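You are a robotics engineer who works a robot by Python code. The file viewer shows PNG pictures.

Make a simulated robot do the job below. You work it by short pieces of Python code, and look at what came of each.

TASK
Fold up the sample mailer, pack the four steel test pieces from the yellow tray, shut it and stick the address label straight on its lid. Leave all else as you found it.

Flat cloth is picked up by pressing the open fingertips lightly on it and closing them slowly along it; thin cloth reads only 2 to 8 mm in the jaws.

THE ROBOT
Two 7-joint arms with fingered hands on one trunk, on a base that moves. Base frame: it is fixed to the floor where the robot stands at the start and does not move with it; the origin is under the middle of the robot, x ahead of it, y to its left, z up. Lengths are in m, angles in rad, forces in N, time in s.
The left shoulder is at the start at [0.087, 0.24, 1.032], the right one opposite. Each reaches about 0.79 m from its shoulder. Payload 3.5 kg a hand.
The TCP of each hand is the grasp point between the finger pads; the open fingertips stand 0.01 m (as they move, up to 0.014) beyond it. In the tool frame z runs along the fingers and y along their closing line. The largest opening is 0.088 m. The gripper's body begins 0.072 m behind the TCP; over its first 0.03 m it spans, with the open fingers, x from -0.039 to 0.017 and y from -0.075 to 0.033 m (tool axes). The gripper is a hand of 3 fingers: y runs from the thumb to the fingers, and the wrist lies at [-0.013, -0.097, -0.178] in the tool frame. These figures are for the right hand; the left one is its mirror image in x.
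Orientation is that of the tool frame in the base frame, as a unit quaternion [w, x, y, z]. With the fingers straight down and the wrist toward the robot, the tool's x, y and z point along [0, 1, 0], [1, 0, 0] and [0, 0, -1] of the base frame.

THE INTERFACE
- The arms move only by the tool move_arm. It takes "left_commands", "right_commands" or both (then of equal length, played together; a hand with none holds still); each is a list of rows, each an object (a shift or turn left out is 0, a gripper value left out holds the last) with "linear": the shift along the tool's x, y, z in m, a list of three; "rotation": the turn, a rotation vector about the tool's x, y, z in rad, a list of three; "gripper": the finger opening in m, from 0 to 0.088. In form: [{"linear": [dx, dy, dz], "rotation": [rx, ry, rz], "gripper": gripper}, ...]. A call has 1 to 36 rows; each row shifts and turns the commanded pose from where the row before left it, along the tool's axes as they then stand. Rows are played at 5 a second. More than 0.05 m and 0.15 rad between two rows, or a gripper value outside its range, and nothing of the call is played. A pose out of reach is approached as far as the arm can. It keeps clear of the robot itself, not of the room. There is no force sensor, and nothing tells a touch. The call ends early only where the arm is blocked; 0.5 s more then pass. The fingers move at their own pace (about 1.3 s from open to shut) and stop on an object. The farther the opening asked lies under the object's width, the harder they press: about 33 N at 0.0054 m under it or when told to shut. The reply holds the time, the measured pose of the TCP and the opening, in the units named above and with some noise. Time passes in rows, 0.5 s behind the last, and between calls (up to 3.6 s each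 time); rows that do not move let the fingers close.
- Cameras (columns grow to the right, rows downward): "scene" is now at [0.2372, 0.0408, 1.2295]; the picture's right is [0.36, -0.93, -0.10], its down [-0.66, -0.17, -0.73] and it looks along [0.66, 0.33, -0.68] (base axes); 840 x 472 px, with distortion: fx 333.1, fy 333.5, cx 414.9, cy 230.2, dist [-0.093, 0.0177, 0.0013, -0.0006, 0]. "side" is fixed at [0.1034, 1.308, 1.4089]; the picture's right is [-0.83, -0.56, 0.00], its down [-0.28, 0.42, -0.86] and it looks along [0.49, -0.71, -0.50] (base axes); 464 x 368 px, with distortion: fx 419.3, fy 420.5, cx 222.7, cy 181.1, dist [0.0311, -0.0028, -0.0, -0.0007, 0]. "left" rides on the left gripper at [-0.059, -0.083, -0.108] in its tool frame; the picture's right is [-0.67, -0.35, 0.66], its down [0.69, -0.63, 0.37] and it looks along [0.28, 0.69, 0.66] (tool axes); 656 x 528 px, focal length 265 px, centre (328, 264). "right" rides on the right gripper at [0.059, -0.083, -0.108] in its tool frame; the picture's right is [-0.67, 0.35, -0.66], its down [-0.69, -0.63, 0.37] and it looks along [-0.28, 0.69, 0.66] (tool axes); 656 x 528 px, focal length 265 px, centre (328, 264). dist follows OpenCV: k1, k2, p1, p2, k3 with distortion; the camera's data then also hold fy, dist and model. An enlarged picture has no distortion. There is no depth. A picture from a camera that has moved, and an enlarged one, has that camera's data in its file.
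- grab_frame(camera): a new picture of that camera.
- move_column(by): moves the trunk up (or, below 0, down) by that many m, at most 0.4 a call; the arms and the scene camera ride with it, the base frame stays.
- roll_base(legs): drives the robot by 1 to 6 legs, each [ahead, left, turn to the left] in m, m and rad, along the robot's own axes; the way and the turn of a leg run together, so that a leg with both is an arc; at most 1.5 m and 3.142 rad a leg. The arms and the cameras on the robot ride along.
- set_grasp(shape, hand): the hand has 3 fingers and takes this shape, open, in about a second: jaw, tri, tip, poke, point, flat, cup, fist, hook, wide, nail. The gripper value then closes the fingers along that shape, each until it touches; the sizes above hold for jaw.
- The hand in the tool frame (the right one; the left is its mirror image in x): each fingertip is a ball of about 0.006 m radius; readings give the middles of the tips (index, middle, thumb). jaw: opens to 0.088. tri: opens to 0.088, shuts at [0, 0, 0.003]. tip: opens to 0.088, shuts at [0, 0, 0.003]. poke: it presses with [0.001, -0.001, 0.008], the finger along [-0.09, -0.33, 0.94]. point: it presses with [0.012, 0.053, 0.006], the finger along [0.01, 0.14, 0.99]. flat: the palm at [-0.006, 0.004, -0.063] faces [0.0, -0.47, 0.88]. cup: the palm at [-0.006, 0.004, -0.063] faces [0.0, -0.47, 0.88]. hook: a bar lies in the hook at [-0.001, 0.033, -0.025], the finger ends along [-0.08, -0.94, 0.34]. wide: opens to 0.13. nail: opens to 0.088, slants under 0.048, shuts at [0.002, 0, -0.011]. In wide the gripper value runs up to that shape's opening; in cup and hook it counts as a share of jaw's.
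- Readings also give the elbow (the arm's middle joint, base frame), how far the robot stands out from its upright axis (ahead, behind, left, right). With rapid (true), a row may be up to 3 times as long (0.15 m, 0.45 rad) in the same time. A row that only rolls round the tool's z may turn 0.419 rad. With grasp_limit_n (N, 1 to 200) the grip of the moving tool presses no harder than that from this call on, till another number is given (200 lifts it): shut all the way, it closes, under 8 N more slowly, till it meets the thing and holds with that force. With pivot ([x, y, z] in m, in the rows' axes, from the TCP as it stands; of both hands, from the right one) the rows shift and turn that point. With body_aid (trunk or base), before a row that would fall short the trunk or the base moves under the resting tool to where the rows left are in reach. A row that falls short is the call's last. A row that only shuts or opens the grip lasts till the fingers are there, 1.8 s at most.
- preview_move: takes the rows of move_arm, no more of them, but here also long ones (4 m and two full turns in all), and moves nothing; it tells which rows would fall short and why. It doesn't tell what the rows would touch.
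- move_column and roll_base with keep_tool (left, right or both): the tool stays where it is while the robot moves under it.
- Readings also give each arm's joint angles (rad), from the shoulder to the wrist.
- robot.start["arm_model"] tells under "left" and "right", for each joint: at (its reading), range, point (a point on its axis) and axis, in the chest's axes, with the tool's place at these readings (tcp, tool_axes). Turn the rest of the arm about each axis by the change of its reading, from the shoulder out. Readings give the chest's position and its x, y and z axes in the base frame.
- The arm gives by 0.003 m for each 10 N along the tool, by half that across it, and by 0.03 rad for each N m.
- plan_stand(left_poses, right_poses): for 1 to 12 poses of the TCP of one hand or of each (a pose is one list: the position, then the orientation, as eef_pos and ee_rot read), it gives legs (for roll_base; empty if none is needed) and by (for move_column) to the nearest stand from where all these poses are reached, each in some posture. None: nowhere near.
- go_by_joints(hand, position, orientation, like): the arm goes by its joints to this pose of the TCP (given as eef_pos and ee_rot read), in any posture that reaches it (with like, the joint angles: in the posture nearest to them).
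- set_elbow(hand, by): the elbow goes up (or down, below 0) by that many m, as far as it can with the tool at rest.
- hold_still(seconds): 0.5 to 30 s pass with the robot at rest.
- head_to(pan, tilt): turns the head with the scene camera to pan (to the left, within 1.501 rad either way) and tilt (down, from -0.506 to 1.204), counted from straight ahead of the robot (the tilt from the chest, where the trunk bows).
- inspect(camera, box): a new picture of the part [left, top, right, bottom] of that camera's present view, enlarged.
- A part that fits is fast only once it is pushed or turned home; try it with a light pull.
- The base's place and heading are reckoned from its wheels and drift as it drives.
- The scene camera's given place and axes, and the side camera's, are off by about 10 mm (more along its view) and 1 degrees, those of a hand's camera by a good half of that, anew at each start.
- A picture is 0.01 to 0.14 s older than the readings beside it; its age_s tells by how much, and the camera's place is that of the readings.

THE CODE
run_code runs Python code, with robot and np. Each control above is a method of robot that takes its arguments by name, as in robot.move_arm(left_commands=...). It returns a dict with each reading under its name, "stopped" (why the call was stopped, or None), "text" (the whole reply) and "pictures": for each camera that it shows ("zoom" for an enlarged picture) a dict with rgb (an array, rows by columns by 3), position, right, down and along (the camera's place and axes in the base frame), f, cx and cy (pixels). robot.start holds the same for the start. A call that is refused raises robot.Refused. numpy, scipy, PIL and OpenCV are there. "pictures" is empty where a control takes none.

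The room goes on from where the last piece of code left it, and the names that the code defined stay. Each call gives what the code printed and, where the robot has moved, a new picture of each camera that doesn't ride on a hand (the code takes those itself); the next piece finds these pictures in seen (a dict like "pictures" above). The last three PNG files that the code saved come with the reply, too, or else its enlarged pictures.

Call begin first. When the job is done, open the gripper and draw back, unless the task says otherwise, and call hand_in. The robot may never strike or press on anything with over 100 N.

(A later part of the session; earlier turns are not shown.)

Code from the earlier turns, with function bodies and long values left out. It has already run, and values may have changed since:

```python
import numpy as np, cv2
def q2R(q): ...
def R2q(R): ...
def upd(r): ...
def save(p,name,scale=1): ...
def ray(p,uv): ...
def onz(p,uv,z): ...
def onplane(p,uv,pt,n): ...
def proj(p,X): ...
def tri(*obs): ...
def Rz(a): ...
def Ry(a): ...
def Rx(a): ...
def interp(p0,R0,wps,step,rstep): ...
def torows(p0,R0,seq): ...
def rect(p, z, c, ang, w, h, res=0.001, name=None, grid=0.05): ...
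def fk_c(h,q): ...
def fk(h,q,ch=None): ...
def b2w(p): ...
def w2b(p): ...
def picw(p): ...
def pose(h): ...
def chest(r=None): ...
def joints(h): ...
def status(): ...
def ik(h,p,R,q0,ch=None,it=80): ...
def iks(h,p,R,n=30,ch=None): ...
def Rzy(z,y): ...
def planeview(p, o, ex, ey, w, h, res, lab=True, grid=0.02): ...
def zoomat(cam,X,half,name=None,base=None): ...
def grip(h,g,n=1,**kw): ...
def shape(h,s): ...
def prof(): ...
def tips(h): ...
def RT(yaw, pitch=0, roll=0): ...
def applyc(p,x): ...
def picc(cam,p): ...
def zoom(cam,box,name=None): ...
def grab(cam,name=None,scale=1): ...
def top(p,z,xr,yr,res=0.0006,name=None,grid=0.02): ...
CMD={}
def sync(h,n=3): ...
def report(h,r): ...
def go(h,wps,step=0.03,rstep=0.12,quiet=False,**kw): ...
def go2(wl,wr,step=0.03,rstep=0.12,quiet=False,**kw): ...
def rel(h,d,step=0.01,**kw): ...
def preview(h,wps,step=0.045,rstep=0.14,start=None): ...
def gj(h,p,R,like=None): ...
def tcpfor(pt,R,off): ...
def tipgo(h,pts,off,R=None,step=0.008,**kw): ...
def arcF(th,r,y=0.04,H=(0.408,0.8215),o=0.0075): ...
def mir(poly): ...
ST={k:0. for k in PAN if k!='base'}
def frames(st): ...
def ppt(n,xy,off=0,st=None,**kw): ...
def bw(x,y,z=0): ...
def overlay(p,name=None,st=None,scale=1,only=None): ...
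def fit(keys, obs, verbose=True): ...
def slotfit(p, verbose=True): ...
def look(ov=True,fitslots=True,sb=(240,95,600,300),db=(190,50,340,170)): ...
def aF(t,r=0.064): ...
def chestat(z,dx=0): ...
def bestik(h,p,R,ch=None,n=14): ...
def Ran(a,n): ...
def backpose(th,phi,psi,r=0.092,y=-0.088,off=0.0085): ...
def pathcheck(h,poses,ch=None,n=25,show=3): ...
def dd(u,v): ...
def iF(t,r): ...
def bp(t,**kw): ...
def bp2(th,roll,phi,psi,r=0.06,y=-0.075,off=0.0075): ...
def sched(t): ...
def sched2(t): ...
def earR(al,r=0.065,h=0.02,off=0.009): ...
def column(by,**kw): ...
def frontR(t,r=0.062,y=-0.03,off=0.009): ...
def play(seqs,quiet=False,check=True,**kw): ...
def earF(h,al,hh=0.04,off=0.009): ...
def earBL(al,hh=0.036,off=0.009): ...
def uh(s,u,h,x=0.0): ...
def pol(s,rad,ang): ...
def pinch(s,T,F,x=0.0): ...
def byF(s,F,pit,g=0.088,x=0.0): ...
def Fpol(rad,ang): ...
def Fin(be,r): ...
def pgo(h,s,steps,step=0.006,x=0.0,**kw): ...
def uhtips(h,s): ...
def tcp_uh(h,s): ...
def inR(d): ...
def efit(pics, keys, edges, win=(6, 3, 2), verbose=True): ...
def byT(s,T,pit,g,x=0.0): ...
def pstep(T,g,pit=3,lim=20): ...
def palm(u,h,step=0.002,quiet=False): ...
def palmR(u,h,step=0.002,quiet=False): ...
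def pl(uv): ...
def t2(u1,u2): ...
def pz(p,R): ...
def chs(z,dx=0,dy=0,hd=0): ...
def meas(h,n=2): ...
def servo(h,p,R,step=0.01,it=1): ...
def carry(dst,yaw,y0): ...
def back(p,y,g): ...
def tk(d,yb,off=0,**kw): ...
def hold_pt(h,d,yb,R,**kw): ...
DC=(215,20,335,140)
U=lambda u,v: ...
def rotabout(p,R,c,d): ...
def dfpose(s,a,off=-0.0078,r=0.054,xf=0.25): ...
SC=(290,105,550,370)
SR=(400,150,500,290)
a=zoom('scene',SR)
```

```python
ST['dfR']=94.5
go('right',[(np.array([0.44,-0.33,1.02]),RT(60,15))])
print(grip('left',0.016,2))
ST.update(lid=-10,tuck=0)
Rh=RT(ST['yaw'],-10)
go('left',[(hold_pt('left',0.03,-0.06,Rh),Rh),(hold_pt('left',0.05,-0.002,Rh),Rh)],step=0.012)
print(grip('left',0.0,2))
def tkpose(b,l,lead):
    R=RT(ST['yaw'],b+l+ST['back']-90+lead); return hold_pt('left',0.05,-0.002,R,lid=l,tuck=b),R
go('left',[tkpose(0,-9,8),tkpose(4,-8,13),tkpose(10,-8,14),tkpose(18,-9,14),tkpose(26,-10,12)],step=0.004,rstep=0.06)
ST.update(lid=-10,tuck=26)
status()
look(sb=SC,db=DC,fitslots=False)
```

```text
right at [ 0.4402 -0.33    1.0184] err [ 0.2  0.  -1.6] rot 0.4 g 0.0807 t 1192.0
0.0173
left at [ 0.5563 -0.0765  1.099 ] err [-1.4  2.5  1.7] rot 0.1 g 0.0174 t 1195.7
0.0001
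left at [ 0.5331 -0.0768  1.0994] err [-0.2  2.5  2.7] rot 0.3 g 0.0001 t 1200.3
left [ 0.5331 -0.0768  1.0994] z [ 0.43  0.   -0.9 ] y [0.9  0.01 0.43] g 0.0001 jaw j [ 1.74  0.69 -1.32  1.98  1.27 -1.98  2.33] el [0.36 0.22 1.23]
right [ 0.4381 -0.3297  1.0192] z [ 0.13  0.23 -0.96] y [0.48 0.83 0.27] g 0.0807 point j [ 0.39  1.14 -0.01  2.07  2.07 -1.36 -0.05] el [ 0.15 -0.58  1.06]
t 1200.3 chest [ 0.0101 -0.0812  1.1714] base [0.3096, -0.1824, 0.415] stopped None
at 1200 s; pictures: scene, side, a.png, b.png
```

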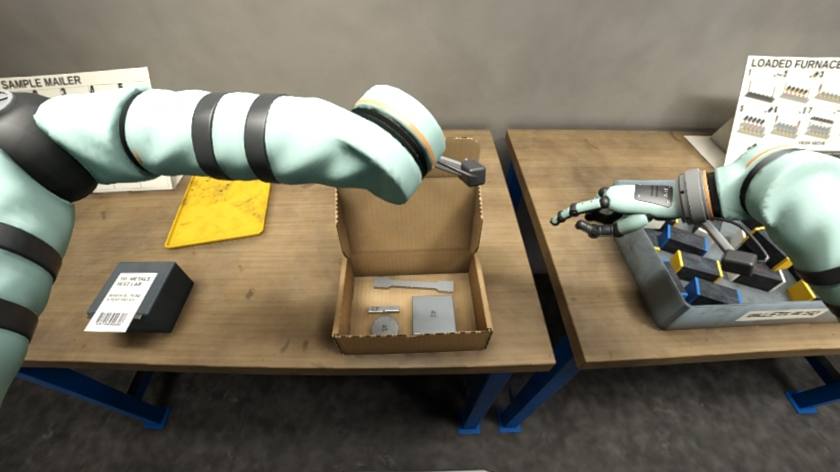

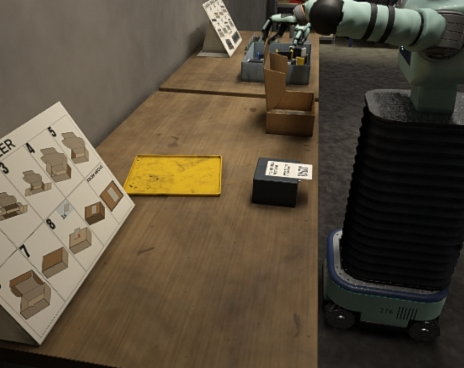

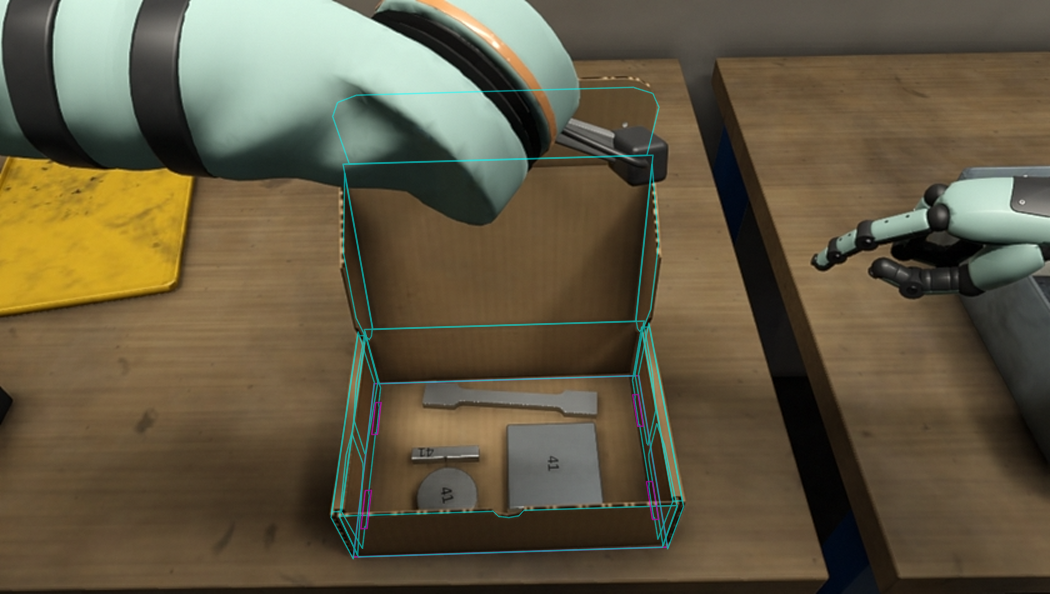

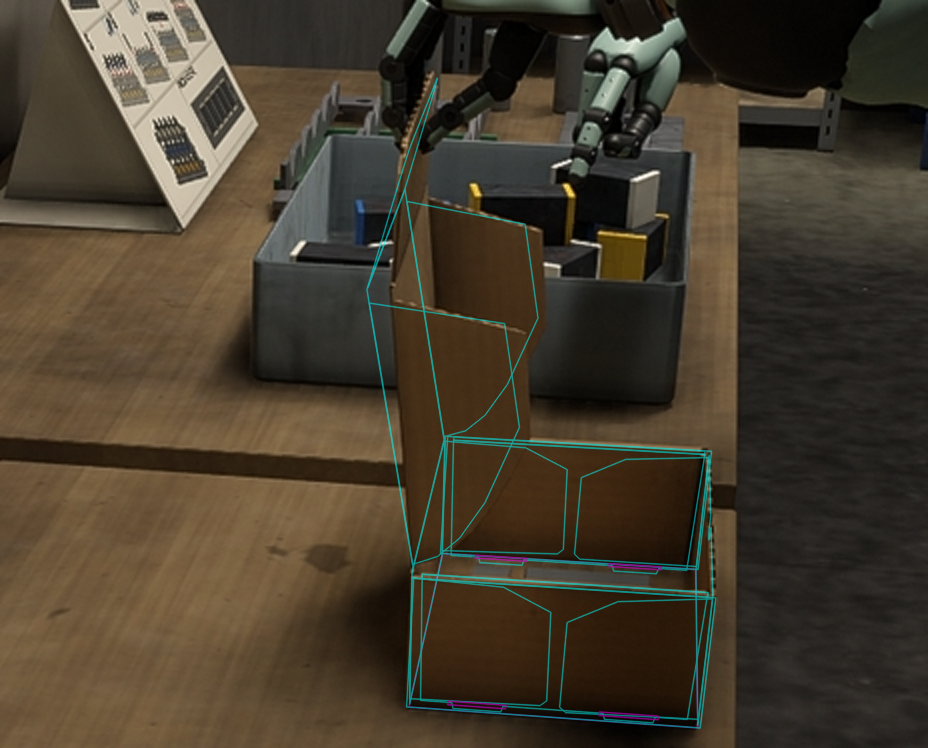

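```python
OFFL=np.array([0.0,-0.001,-0.002])
go('left',[tkpose(b,-10-(b-26)*0.17,10-(b-26)*0.2) for b in (32,38,44,50,56,62)],step=0.004,rstep=0.06)
ST.update(lid=-16,tuck=62)
status()
look(sb=SC,db=DC,fitslots=False)
```

```text
left at [ 0.526  -0.0788  1.0824] err [-0.4  1.6  5. ] rot 0.3 g 0.0001 t 1203.0
left [ 0.526  -0.0788  1.0824] z [ 0.73  0.01 -0.68] y [0.68 0.01 0.73] g 0.0001 jaw j [ 1.63  0.62 -1.47  2.1   0.9  -2.25  2.6 ] el [0.36 0.21 1.19]
right [ 0.4382 -0.3291  1.0195] z [ 0.13  0.23 -0.96] y [0.48 0.84 0.27] g 0.0807 point j [ 0.39  1.14 -0.01  2.07  2.07 -1.36 -0.05] el [ 0.15 -0.59  1.06]
t 1203.0 chest [ 0.0096 -0.081   1.1708] base [0.3096, -0.1824, 0.415] stopped None
at 1203 s; pictures: scene, side, a.png, b.png
```

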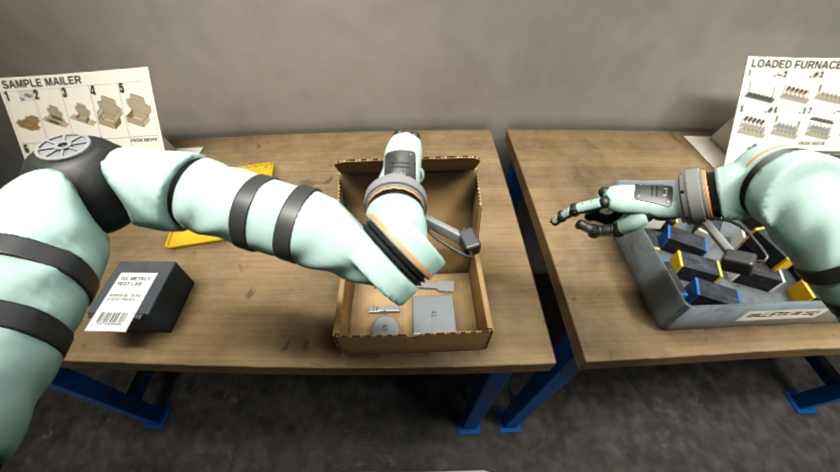

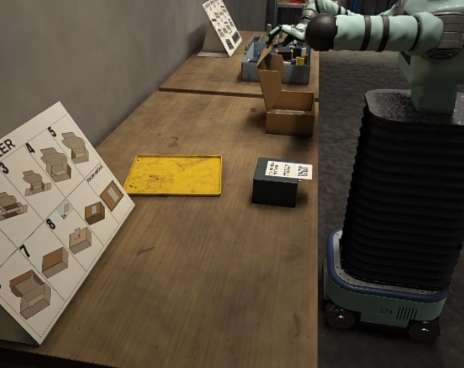

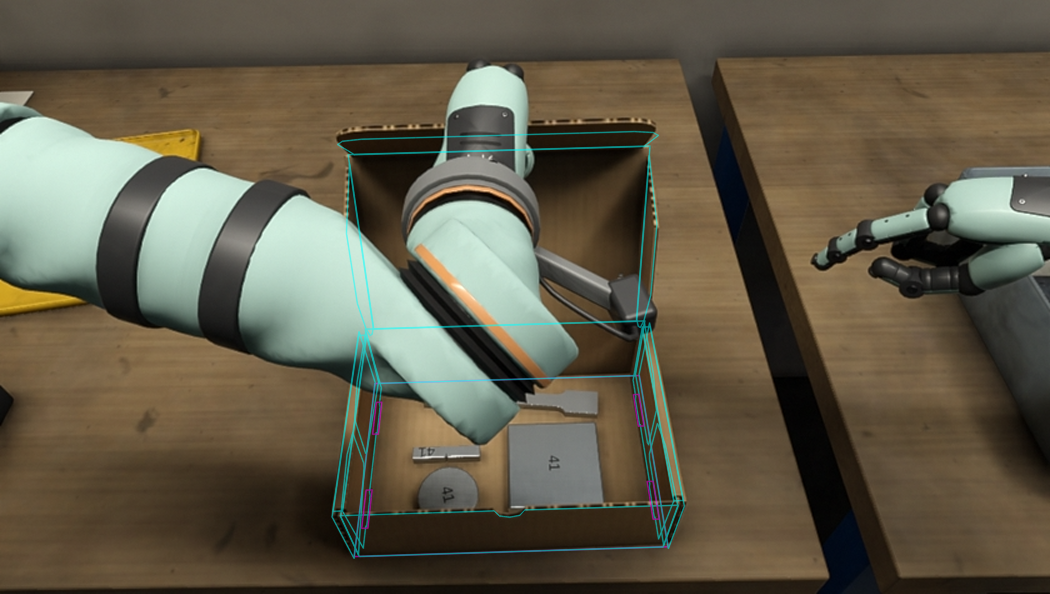

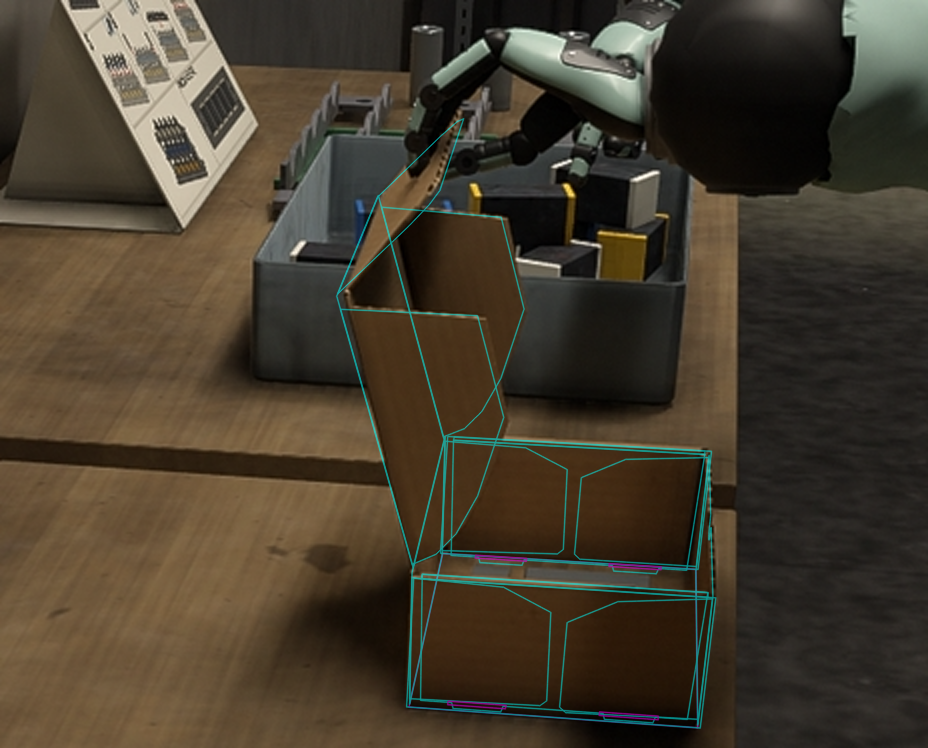

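```python
go('left',[tkpose(b,-16-(b-62)*0.17,3-(b-62)*0.33) for b in (68,74,80,86,92,98,104,109)],step=0.004,rstep=0.06)
ST.update(lid=-24,tuck=109)
status()
look(sb=SC,db=DC,fitslots=False)
```

```text
left at [ 0.5291 -0.0782  1.0421] err [-0.8  2.2  3.5] rot 0.4 g 0.0001 t 1206.5
left [ 0.5291 -0.0782  1.0421] z [ 0.94  0.01 -0.33] y [0.33 0.   0.94] g 0.0001 jaw j [ 1.34  0.51 -1.57  1.94  0.18 -2.31  2.59] el [0.35 0.21 1.09]
right [ 0.4381 -0.3297  1.0193] z [ 0.13  0.23 -0.96] y [0.48 0.84 0.27] g 0.0807 point j [ 0.4   1.15 -0.    2.07  2.08 -1.36 -0.04] el [ 0.15 -0.59  1.06]
t 1206.5 chest [ 0.0116 -0.0813  1.169 ] base [0.3096, -0.1824, 0.415] stopped None
at 1207 s; pictures: scene, side, a.png, b.png
```

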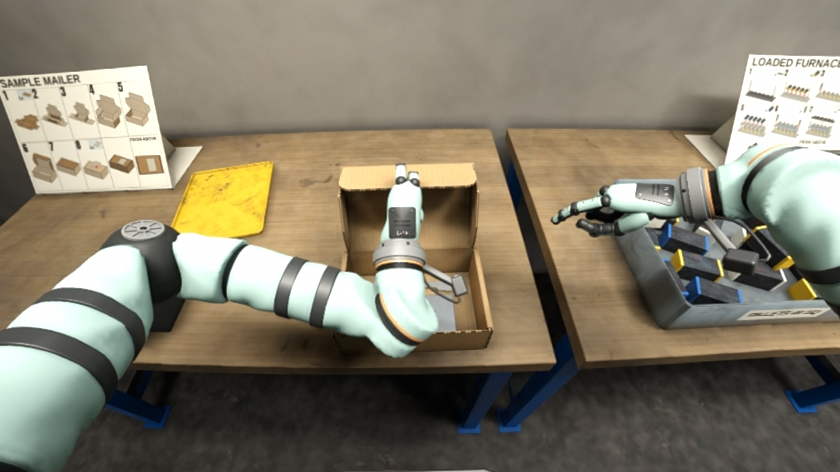

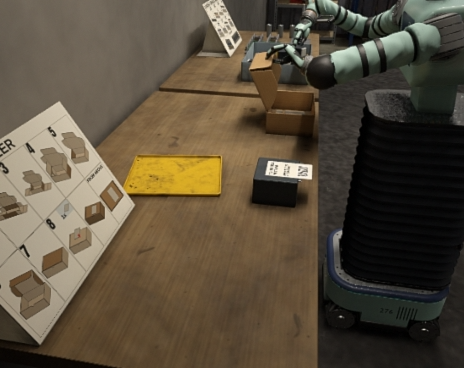

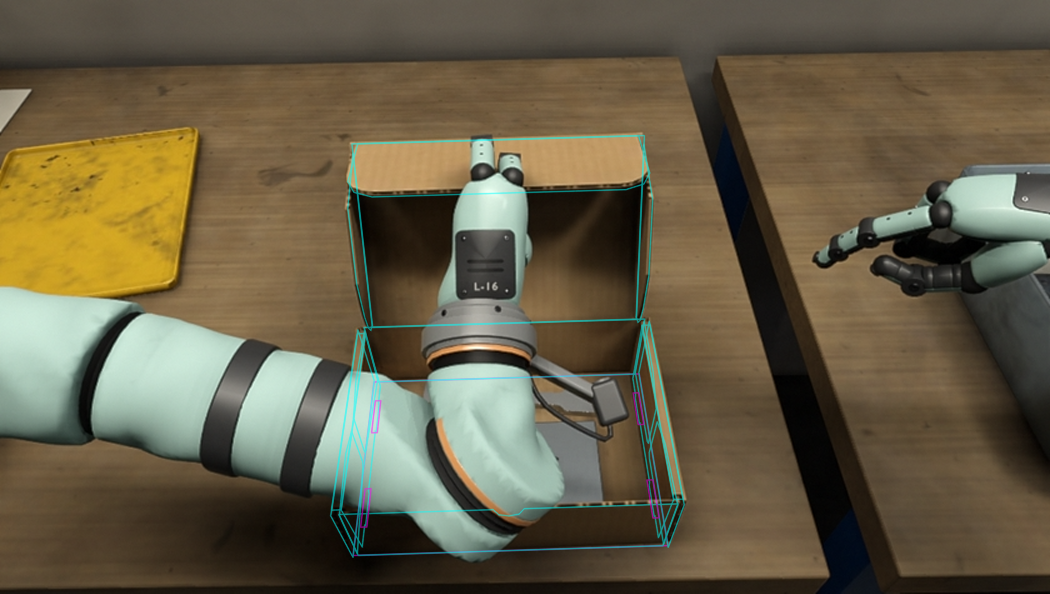

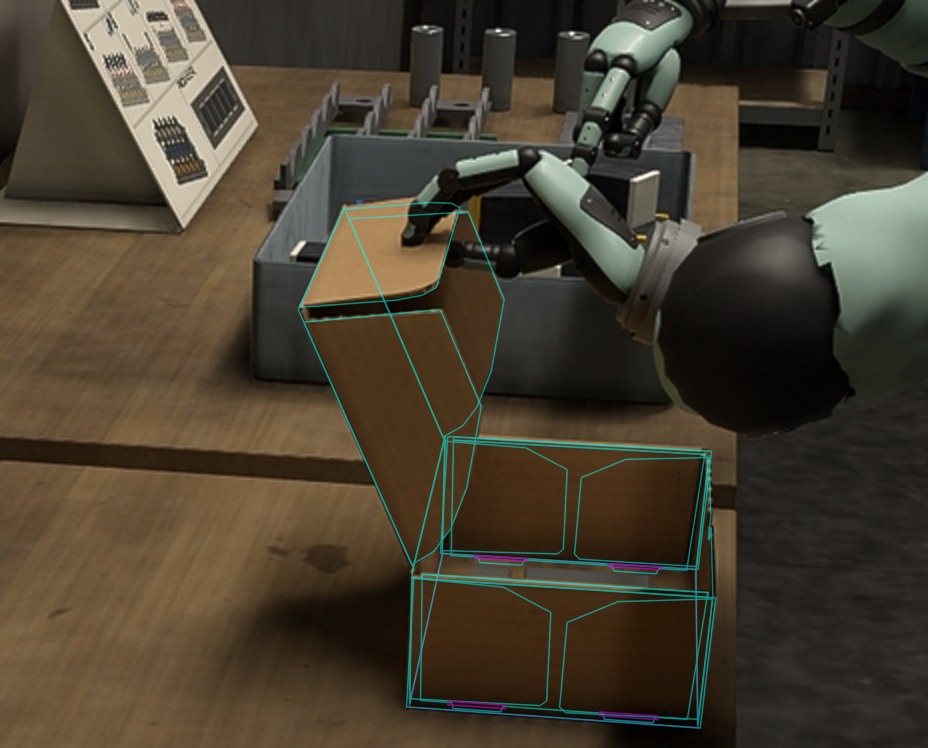

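```python
go('left',[tkpose(b,-24+(109-b)*0.25,-12+(109-b)*0.3) for b in (102,94,86,78,70,64)],step=0.006,rstep=0.08)
print(grip('left',0.05,2))
p,R=CMD['left']
go('left',[(p-0.05*R[:,2],R),(np.array([0.46,0.05,1.14]),RT(-40,15)),(np.array([0.48,0.14,1.10]),RT(-80,12))])
shape('left','point')
column(0.05,keep_tool='both')
ST.update(lid=-14,tuck=66)
status()
SC=(290,125,550,370)
look(sb=SC,db=DC,fitslots=False)
```

```text
left at [ 0.5138 -0.0786  1.0768] err [-0.6  1.9  0.5] rot 0.3 g 0.0001 t 1209.1
0.0493
left at [0.4791 0.1426 1.0993] err [-0.9  2.6 -0.7] rot 0.3 g 0.0494 t 1215.5
left [0.4799 0.142  1.0994] z [ 0.03 -0.21 -0.98] y [ 0.17 -0.96  0.21] g 0.0002 point j [ 0.96  1.25 -0.65  1.69  2.51 -1.4  -0.47] el [0.22 0.41 1.2 ]
right [ 0.4402 -0.3285  1.0194] z [ 0.13  0.23 -0.96] y [0.48 0.84 0.26] g 0.0807 point j [ 0.33  1.02 -0.08  1.99  1.97 -1.35 -0.16] el [ 0.13 -0.57  1.07]
t 1218.6 chest [-0.0045 -0.0811  1.2192] base [0.3096, -0.1824, 0.415] stopped None
at 1219 s; pictures: scene, side, a.png, b.png
```

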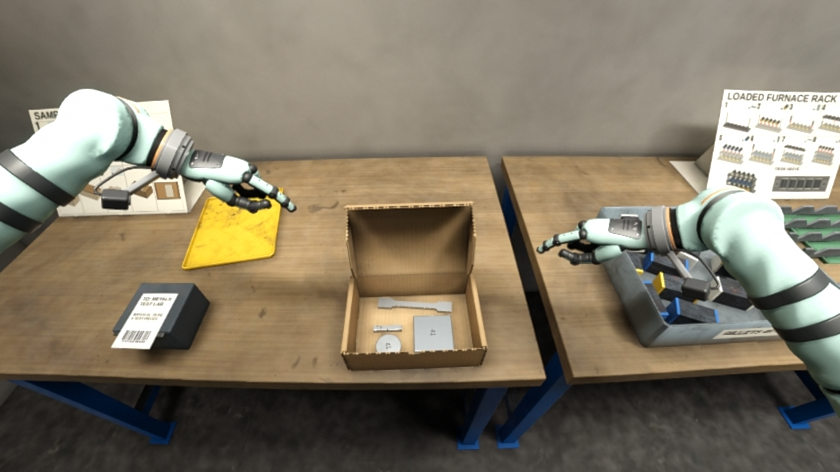

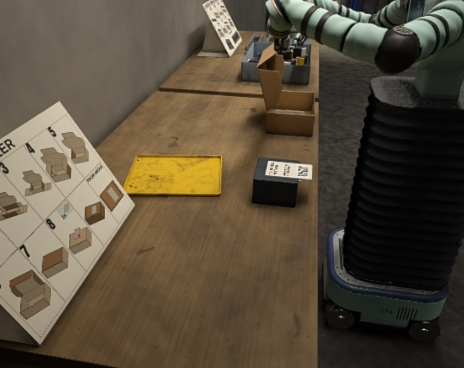

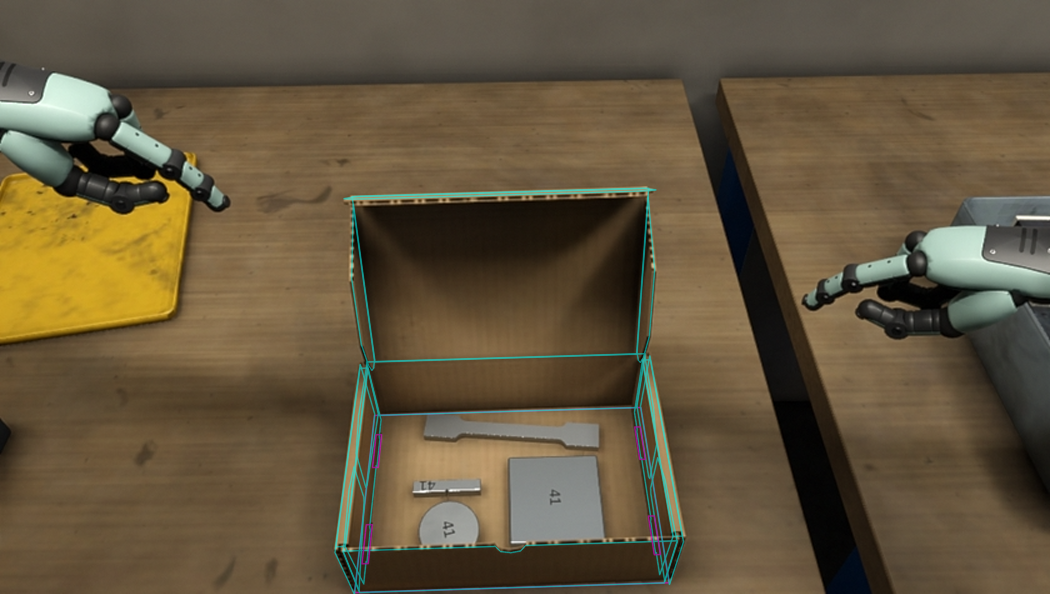

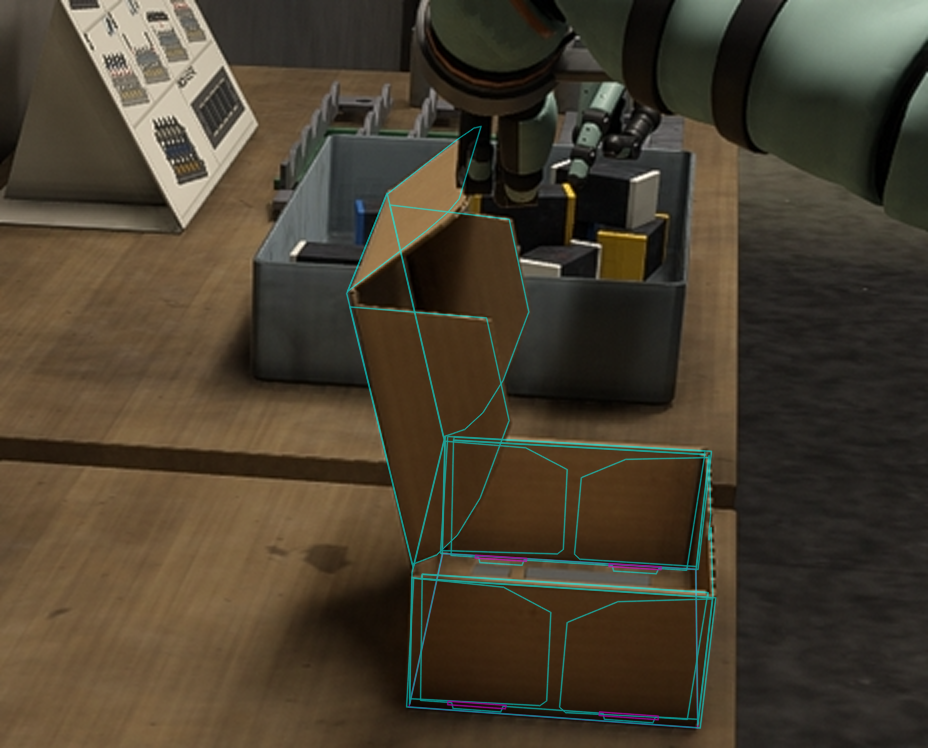

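```python
ST['tuck']=69
def tob(X): return (X-bw(0,0,0.823))@Rz(ST['yaw'])
print('front top',tob(ppt('front',(-0.1515,0.05),0.0015)).round(4),'hinge',tob(ppt('lid',(0.154,0))).round(4))
for l in (50,56,60,64,68,72,80,92):
    print(l,'crease',tob(tk(0,0,lid=l))[[0,2]].round(4),[ (b,tob(tk(0.069,0,-0.0015,lid=l,tuck=b))[[0,2]].round(4).tolist()) for b in (69,100,106,110)])
shape('right','jaw'); grip('right',0.008,2)
shape('left','jaw'); grip('left',0.008,2)
TJ={}
for h in('left','right'):
    q,R=pose(h); TJ[h]=(tips(h)-q)@R; print(h,TJ[h].round(4))
```

```text
front top [-0.0762  0.05    0.0723] hinge [ 0.0804 -0.      0.0748]
50 crease [-0.0319  0.1758] [(69, [-0.094, 0.1458]), (100, [-0.0697, 0.1181]), (106, [-0.0634, 0.1144]), (110, [-0.0591, 0.1124])]
56 crease [-0.0418  0.1635] [(69, [-0.1005, 0.1272]), (100, [-0.0734, 0.1021]), (106, [-0.0668, 0.0992]), (110, [-0.0623, 0.0976])]
60 crease [-0.0477  0.1548] [(69, [-0.1037, 0.1144]), (100, [-0.0749, 0.0914]), (106, [-0.0682, 0.0889]), (110, [-0.0635, 0.0876])]
64 crease [-0.053   0.1456] [(69, [-0.106, 0.1015]), (100, [-0.0757, 0.0805]), (106, [-0.0688, 0.0785]), (110, [-0.0641, 0.0775])]
68 crease [-0.0576  0.1362] [(69, [-0.1074, 0.0884]), (100, [-0.0757, 0.0696]), (106, [-0.0687, 0.0681]), (110, [-0.0639, 0.0674])]
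72 crease [-0.0615  0.1264] [(69, [-0.1079, 0.0753]), (100, [-0.075, 0.0587]), (106, [-0.0678, 0.0577]), (110, [-0.063, 0.0574])]
80 crease [-0.0673  0.1061] [(69, [-0.1062, 0.0491]), (100, [-0.0712, 0.0372]), (106, [-0.064, 0.0372]), (110, [-0.0592, 0.0376])]
92 crease [-0.0706  0.0748] [(69, [-0.0968, 0.0109]), (100, [-0.0601, 0.0065]), (106, [-0.0531, 0.008]), (110, [-0.0484, 0.0094])]
left [[-0.0035  0.0063  0.0018]
 [ 0.0093  0.0055  0.0018]
 [-0.0004 -0.0016 -0.001 ]]
right [[ 0.0048  0.01    0.0041]
 [-0.0081  0.01    0.0029]
 [ 0.0003 -0.0113  0.0028]]
at 1225 s; pictures: scene, side
```

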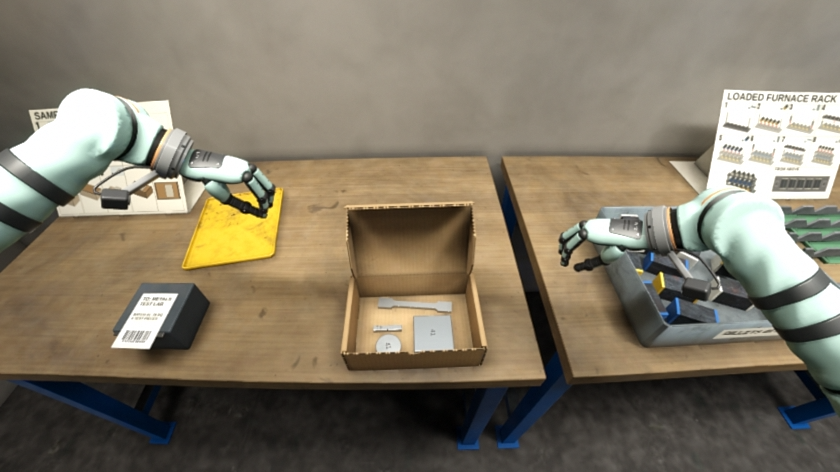

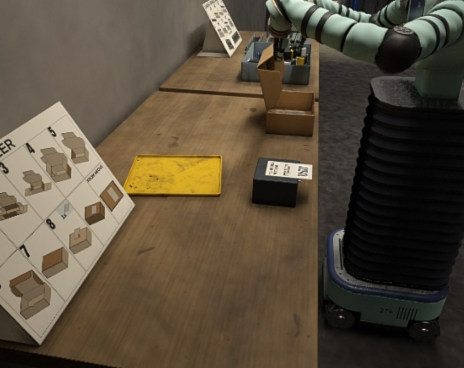

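```python
grip('left',0.035,3)
q,R=pose('left'); TJ['left']=(tips('left')-q)@R; print(TJ['left'].round(4))
def place(h,R,n,xy,gap=0.0,ref=None,**kw):
    s=dict(ST); s.update(kw); Rn,tn=frames(s)[n]; out=-Rn[:,2]
    T=TJ[h]@R.T; i=int(np.argmin(T@out)); j=i if ref is None else ref
    X=Rn@np.array([xy[0],xy[1],0])+tn+out*(0.0075+gap+(T[j]-T[i])@out)
    return X-T[j],R
def Bp(l,b,d,gap=0.0,yb=-0.01):
    roll=float(np.interp(l+b,[55,120,165],[12,-3,-10]))
    return place('right',RT(90+ST['yaw'],0,roll),'tuck',(0.305+d,yb),gap,ref=1,lid=l,tuck=b)
def Ap(l,r=0.06,gap=0.0,yb=0.035):
    return place('left',RT(-90+ST['yaw'],0,float(np.interp(l,[45,92],[-15,0]))),'lid',(0.154+r,yb),gap,ref=0,lid=l)
p,R=Bp(-14,69,0.016,0.015)
go('right',[(np.array([0.47,-0.27,1.10]),RT(80,5)),(p+np.array([-0.01,-0.03,0.04]),R),(p,R)],step=0.025)
go('right',[Bp(l,70,0.016) for l in (-14,-8,0,8,16,24)],step=0.008,rstep=0.06)
ST.update(lid=24,tuck=71)
status()
look(sb=SC,db=DC,fitslots=False)
```

```text
[[-0.0055  0.0236  0.003 ]
 [ 0.0092  0.0231  0.0024]
 [ 0.     -0.0241  0.0017]]
right at [ 0.556  -0.0953  1.0802] err [ 0.6  1.7 -0. ] rot 0.2 g 0.0076 t 1230.9
right at [ 0.4352 -0.0972  1.0498] err [-0.5  1.3  1.7] rot 0.4 g 0.0079 t 1235.2
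left [0.4787 0.1435 1.1003] z [ 0.04 -0.21 -0.98] y [ 0.17 -0.96  0.21] g 0.0345 jaw j [ 0.96  1.25 -0.65  1.69  2.51 -1.4  -0.47] el [0.22 0.41 1.2 ]
right [ 0.4352 -0.0972  1.0498] z [-0.05  0.   -1.  ] y [-0.02  1.    0.  ] g 0.0079 jaw j [ 1.12  0.64 -0.74  1.75  2.05 -1.65  0.09] el [ 0.32 -0.42  1.13]
t 1235.2 chest [-0.0024 -0.0785  1.2213] base [0.3096, -0.1824, 0.415] stopped None
at 1235 s; pictures: scene, side, a.png, b.png
```

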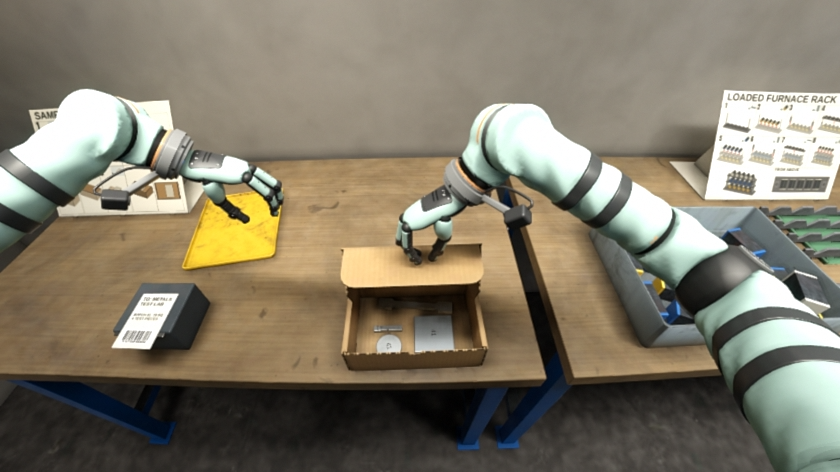

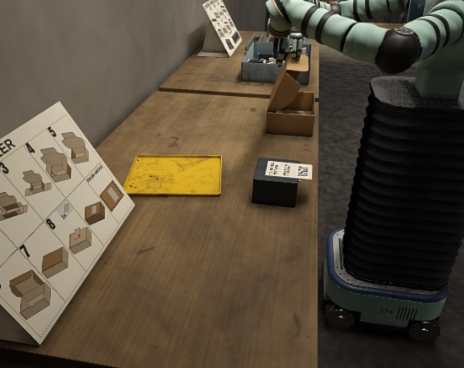

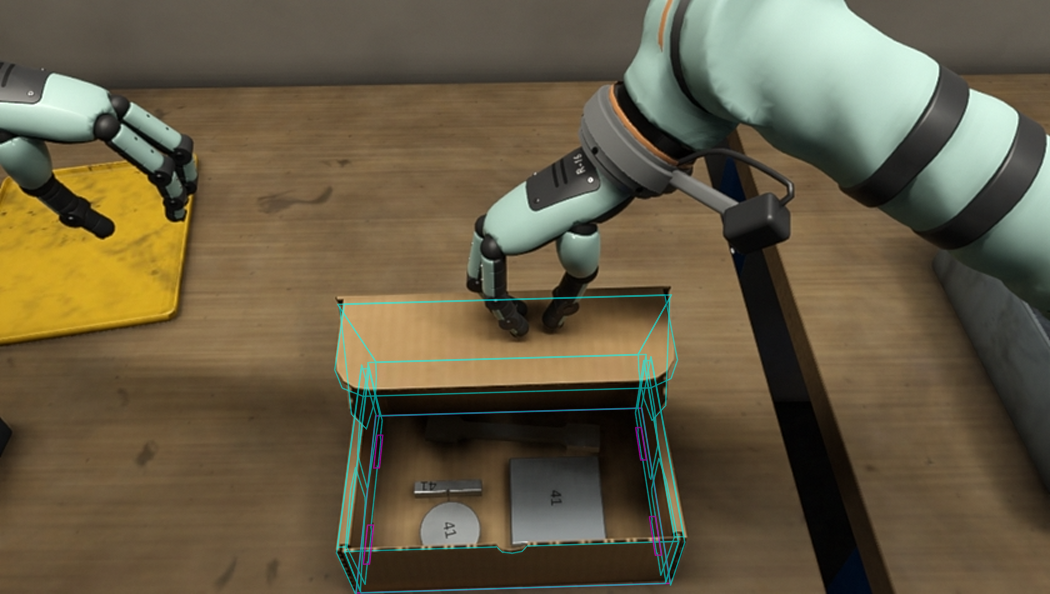

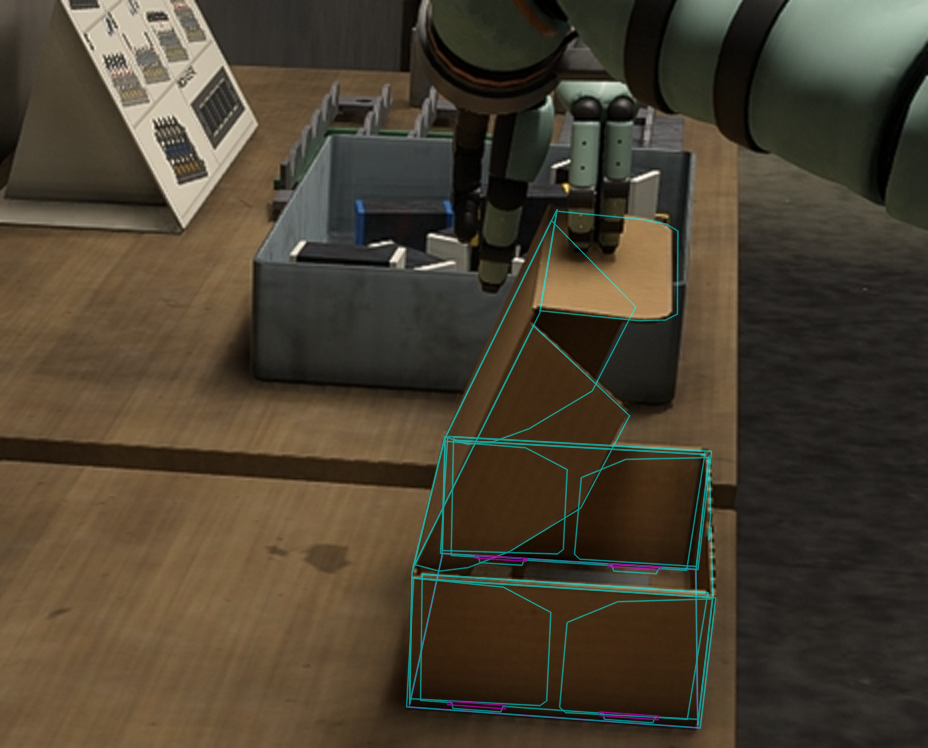

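```python
go('right',[Bp(l,72,0.016) for l in (30,36,42,48)],step=0.006,rstep=0.06)
ST.update(lid=48,tuck=72)
p,R=Ap(48,gap=0.012)
go('left',[(np.array([0.50,0.08,1.06]),RT(-88,3,-8)),(p+np.array([0.02,0.02,0.05]),R),(p,R)],step=0.02)
status()
SC=(320,215,520,385); DC=(240,50,335,140)
look(sb=SC,db=DC,fitslots=False)
grab('right','c.png',1.3)
```

```text
right at [ 0.381  -0.098   1.0037] err [-0.9  1.2 -0.5] rot 0.3 g 0.0078 t 1237.9
left at [ 0.4902 -0.0188  0.9544] err [-1.7  0.4 -0.6] rot 0.2 g 0.0345 t 1240.8
left [ 0.4902 -0.0188  0.9544] z [-0.24 -0.   -0.97] y [ 0.01 -1.    0.  ] g 0.0345 jaw j [ 1.15  0.64 -1.    1.27  2.29 -1.51 -0.35] el [0.32 0.26 1.13]
right [ 0.3808 -0.0983  1.0035] z [ 0.05  0.01 -1.  ] y [-0.01  1.    0.01] g 0.0079 jaw j [ 0.93  0.66 -0.77  2.04  1.78 -1.56  0.17] el [ 0.28 -0.45  1.09]
t 1240.8 chest [-0.0044 -0.0799  1.2216] base [0.3096, -0.1824, 0.415] stopped None
at 1241 s; pictures: scene, side, a.png, b.png, c.png
```

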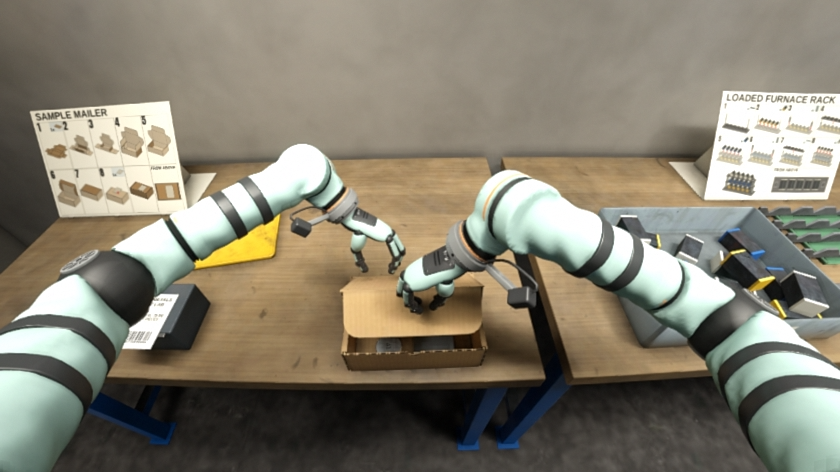

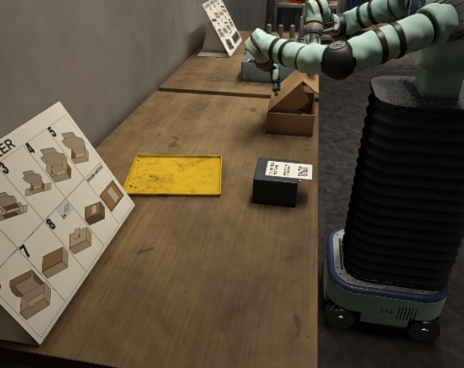

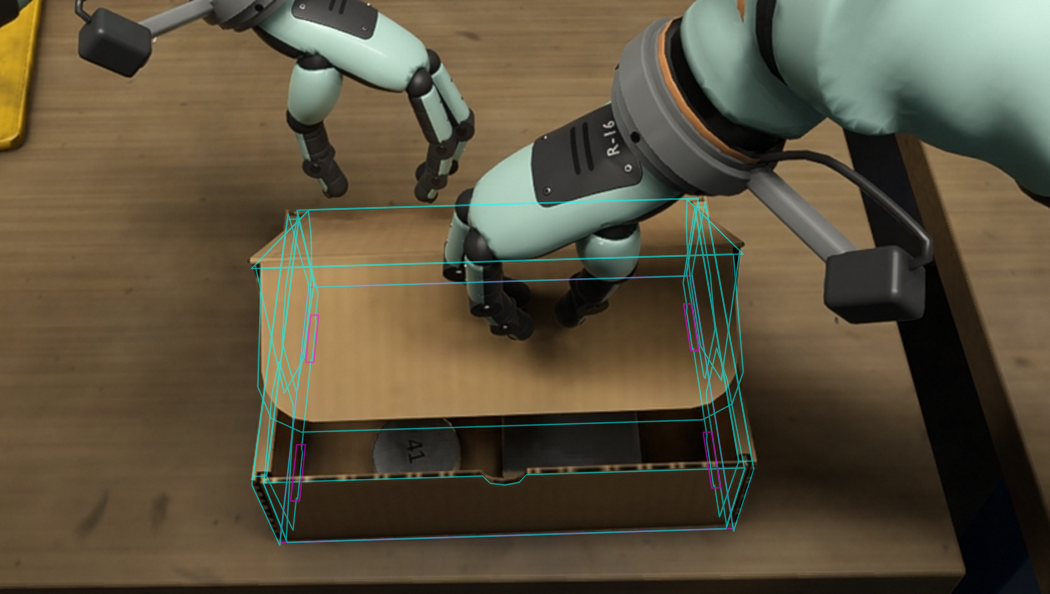

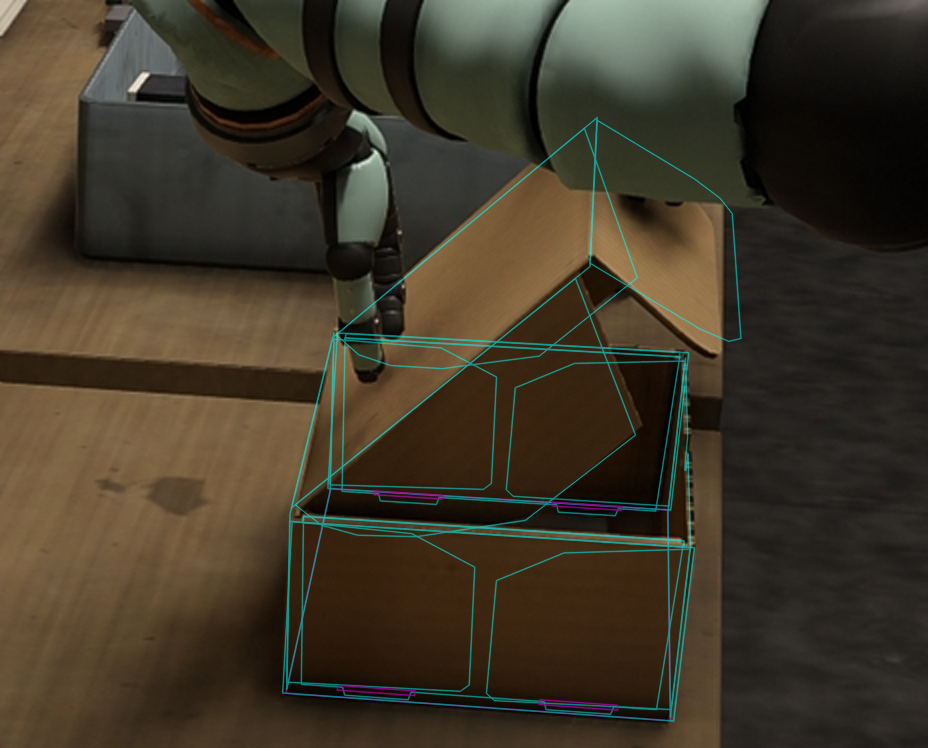

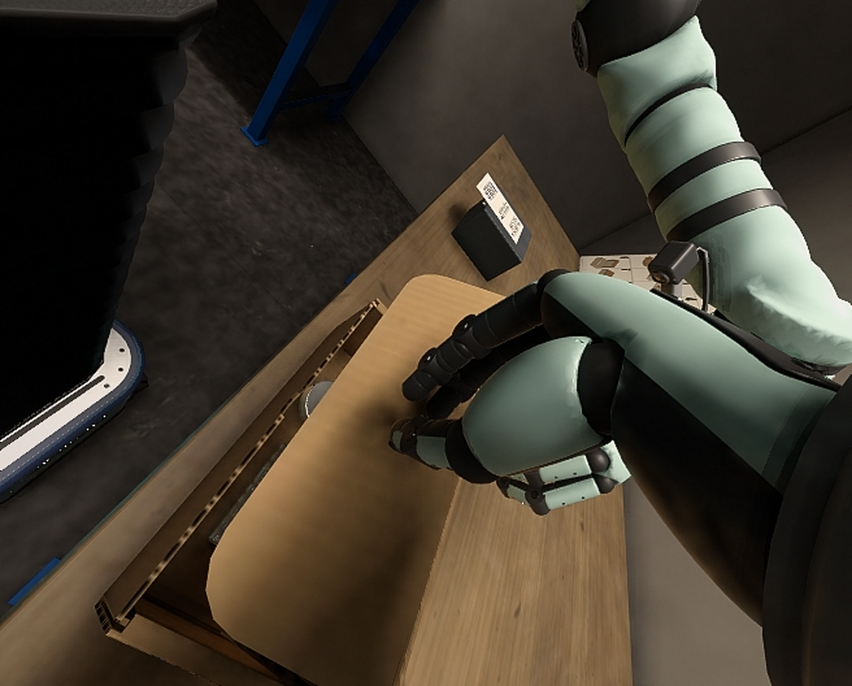

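```python
go('left',[Ap(48),Ap(52),Ap(56),Ap(59)],step=0.003,rstep=0.05)
go('right',[Bp(58,70,0.03,0.004),Bp(58,70,0.045,0.003)],step=0.008,rstep=0.06)
go('right',[Bp(58,b,0.045) for b in (72,80,88,96,102,107)],step=0.004,rstep=0.05)
ST.update(lid=58,tuck=106)
status()
look(sb=SC,db=DC,fitslots=False)
grab('right','c.png',1.3)
```

```text
left at [ 0.4755 -0.0177  0.9385] err [ 0.3  1.7 -0.2] rot 0.5 g 0.0354 t 1243.2
right at [ 0.3402 -0.0992  0.9654] err [-0.1  0.4 -1.1] rot 0.1 g 0.0083 t 1246.2
right at [ 0.3628 -0.0992  0.9428] err [ 0.4  0.2 -0. ] rot 0.3 g 0.0083 t 1249.0
left [ 0.4744 -0.0183  0.9386] z [-0.18 -0.01 -0.98] y [ 0.02 -1.    0.  ] g 0.0355 jaw j [ 1.09  0.69 -0.99  1.42  2.17 -1.41 -0.34] el [0.31 0.28 1.12]
right [ 0.3628 -0.0992  0.9428] z [ 0.17  0.01 -0.98] y [-0.01  1.    0.01] g 0.0083 jaw j [ 0.73  0.63 -0.82  2.13  1.46 -1.48  0.09] el [ 0.24 -0.45  1.04]
t 1249.0 chest [-0.0046 -0.0796  1.2205] base [0.3096, -0.1824, 0.415] stopped None
at 1249 s; pictures: scene, side, a.png, b.png, c.png
```

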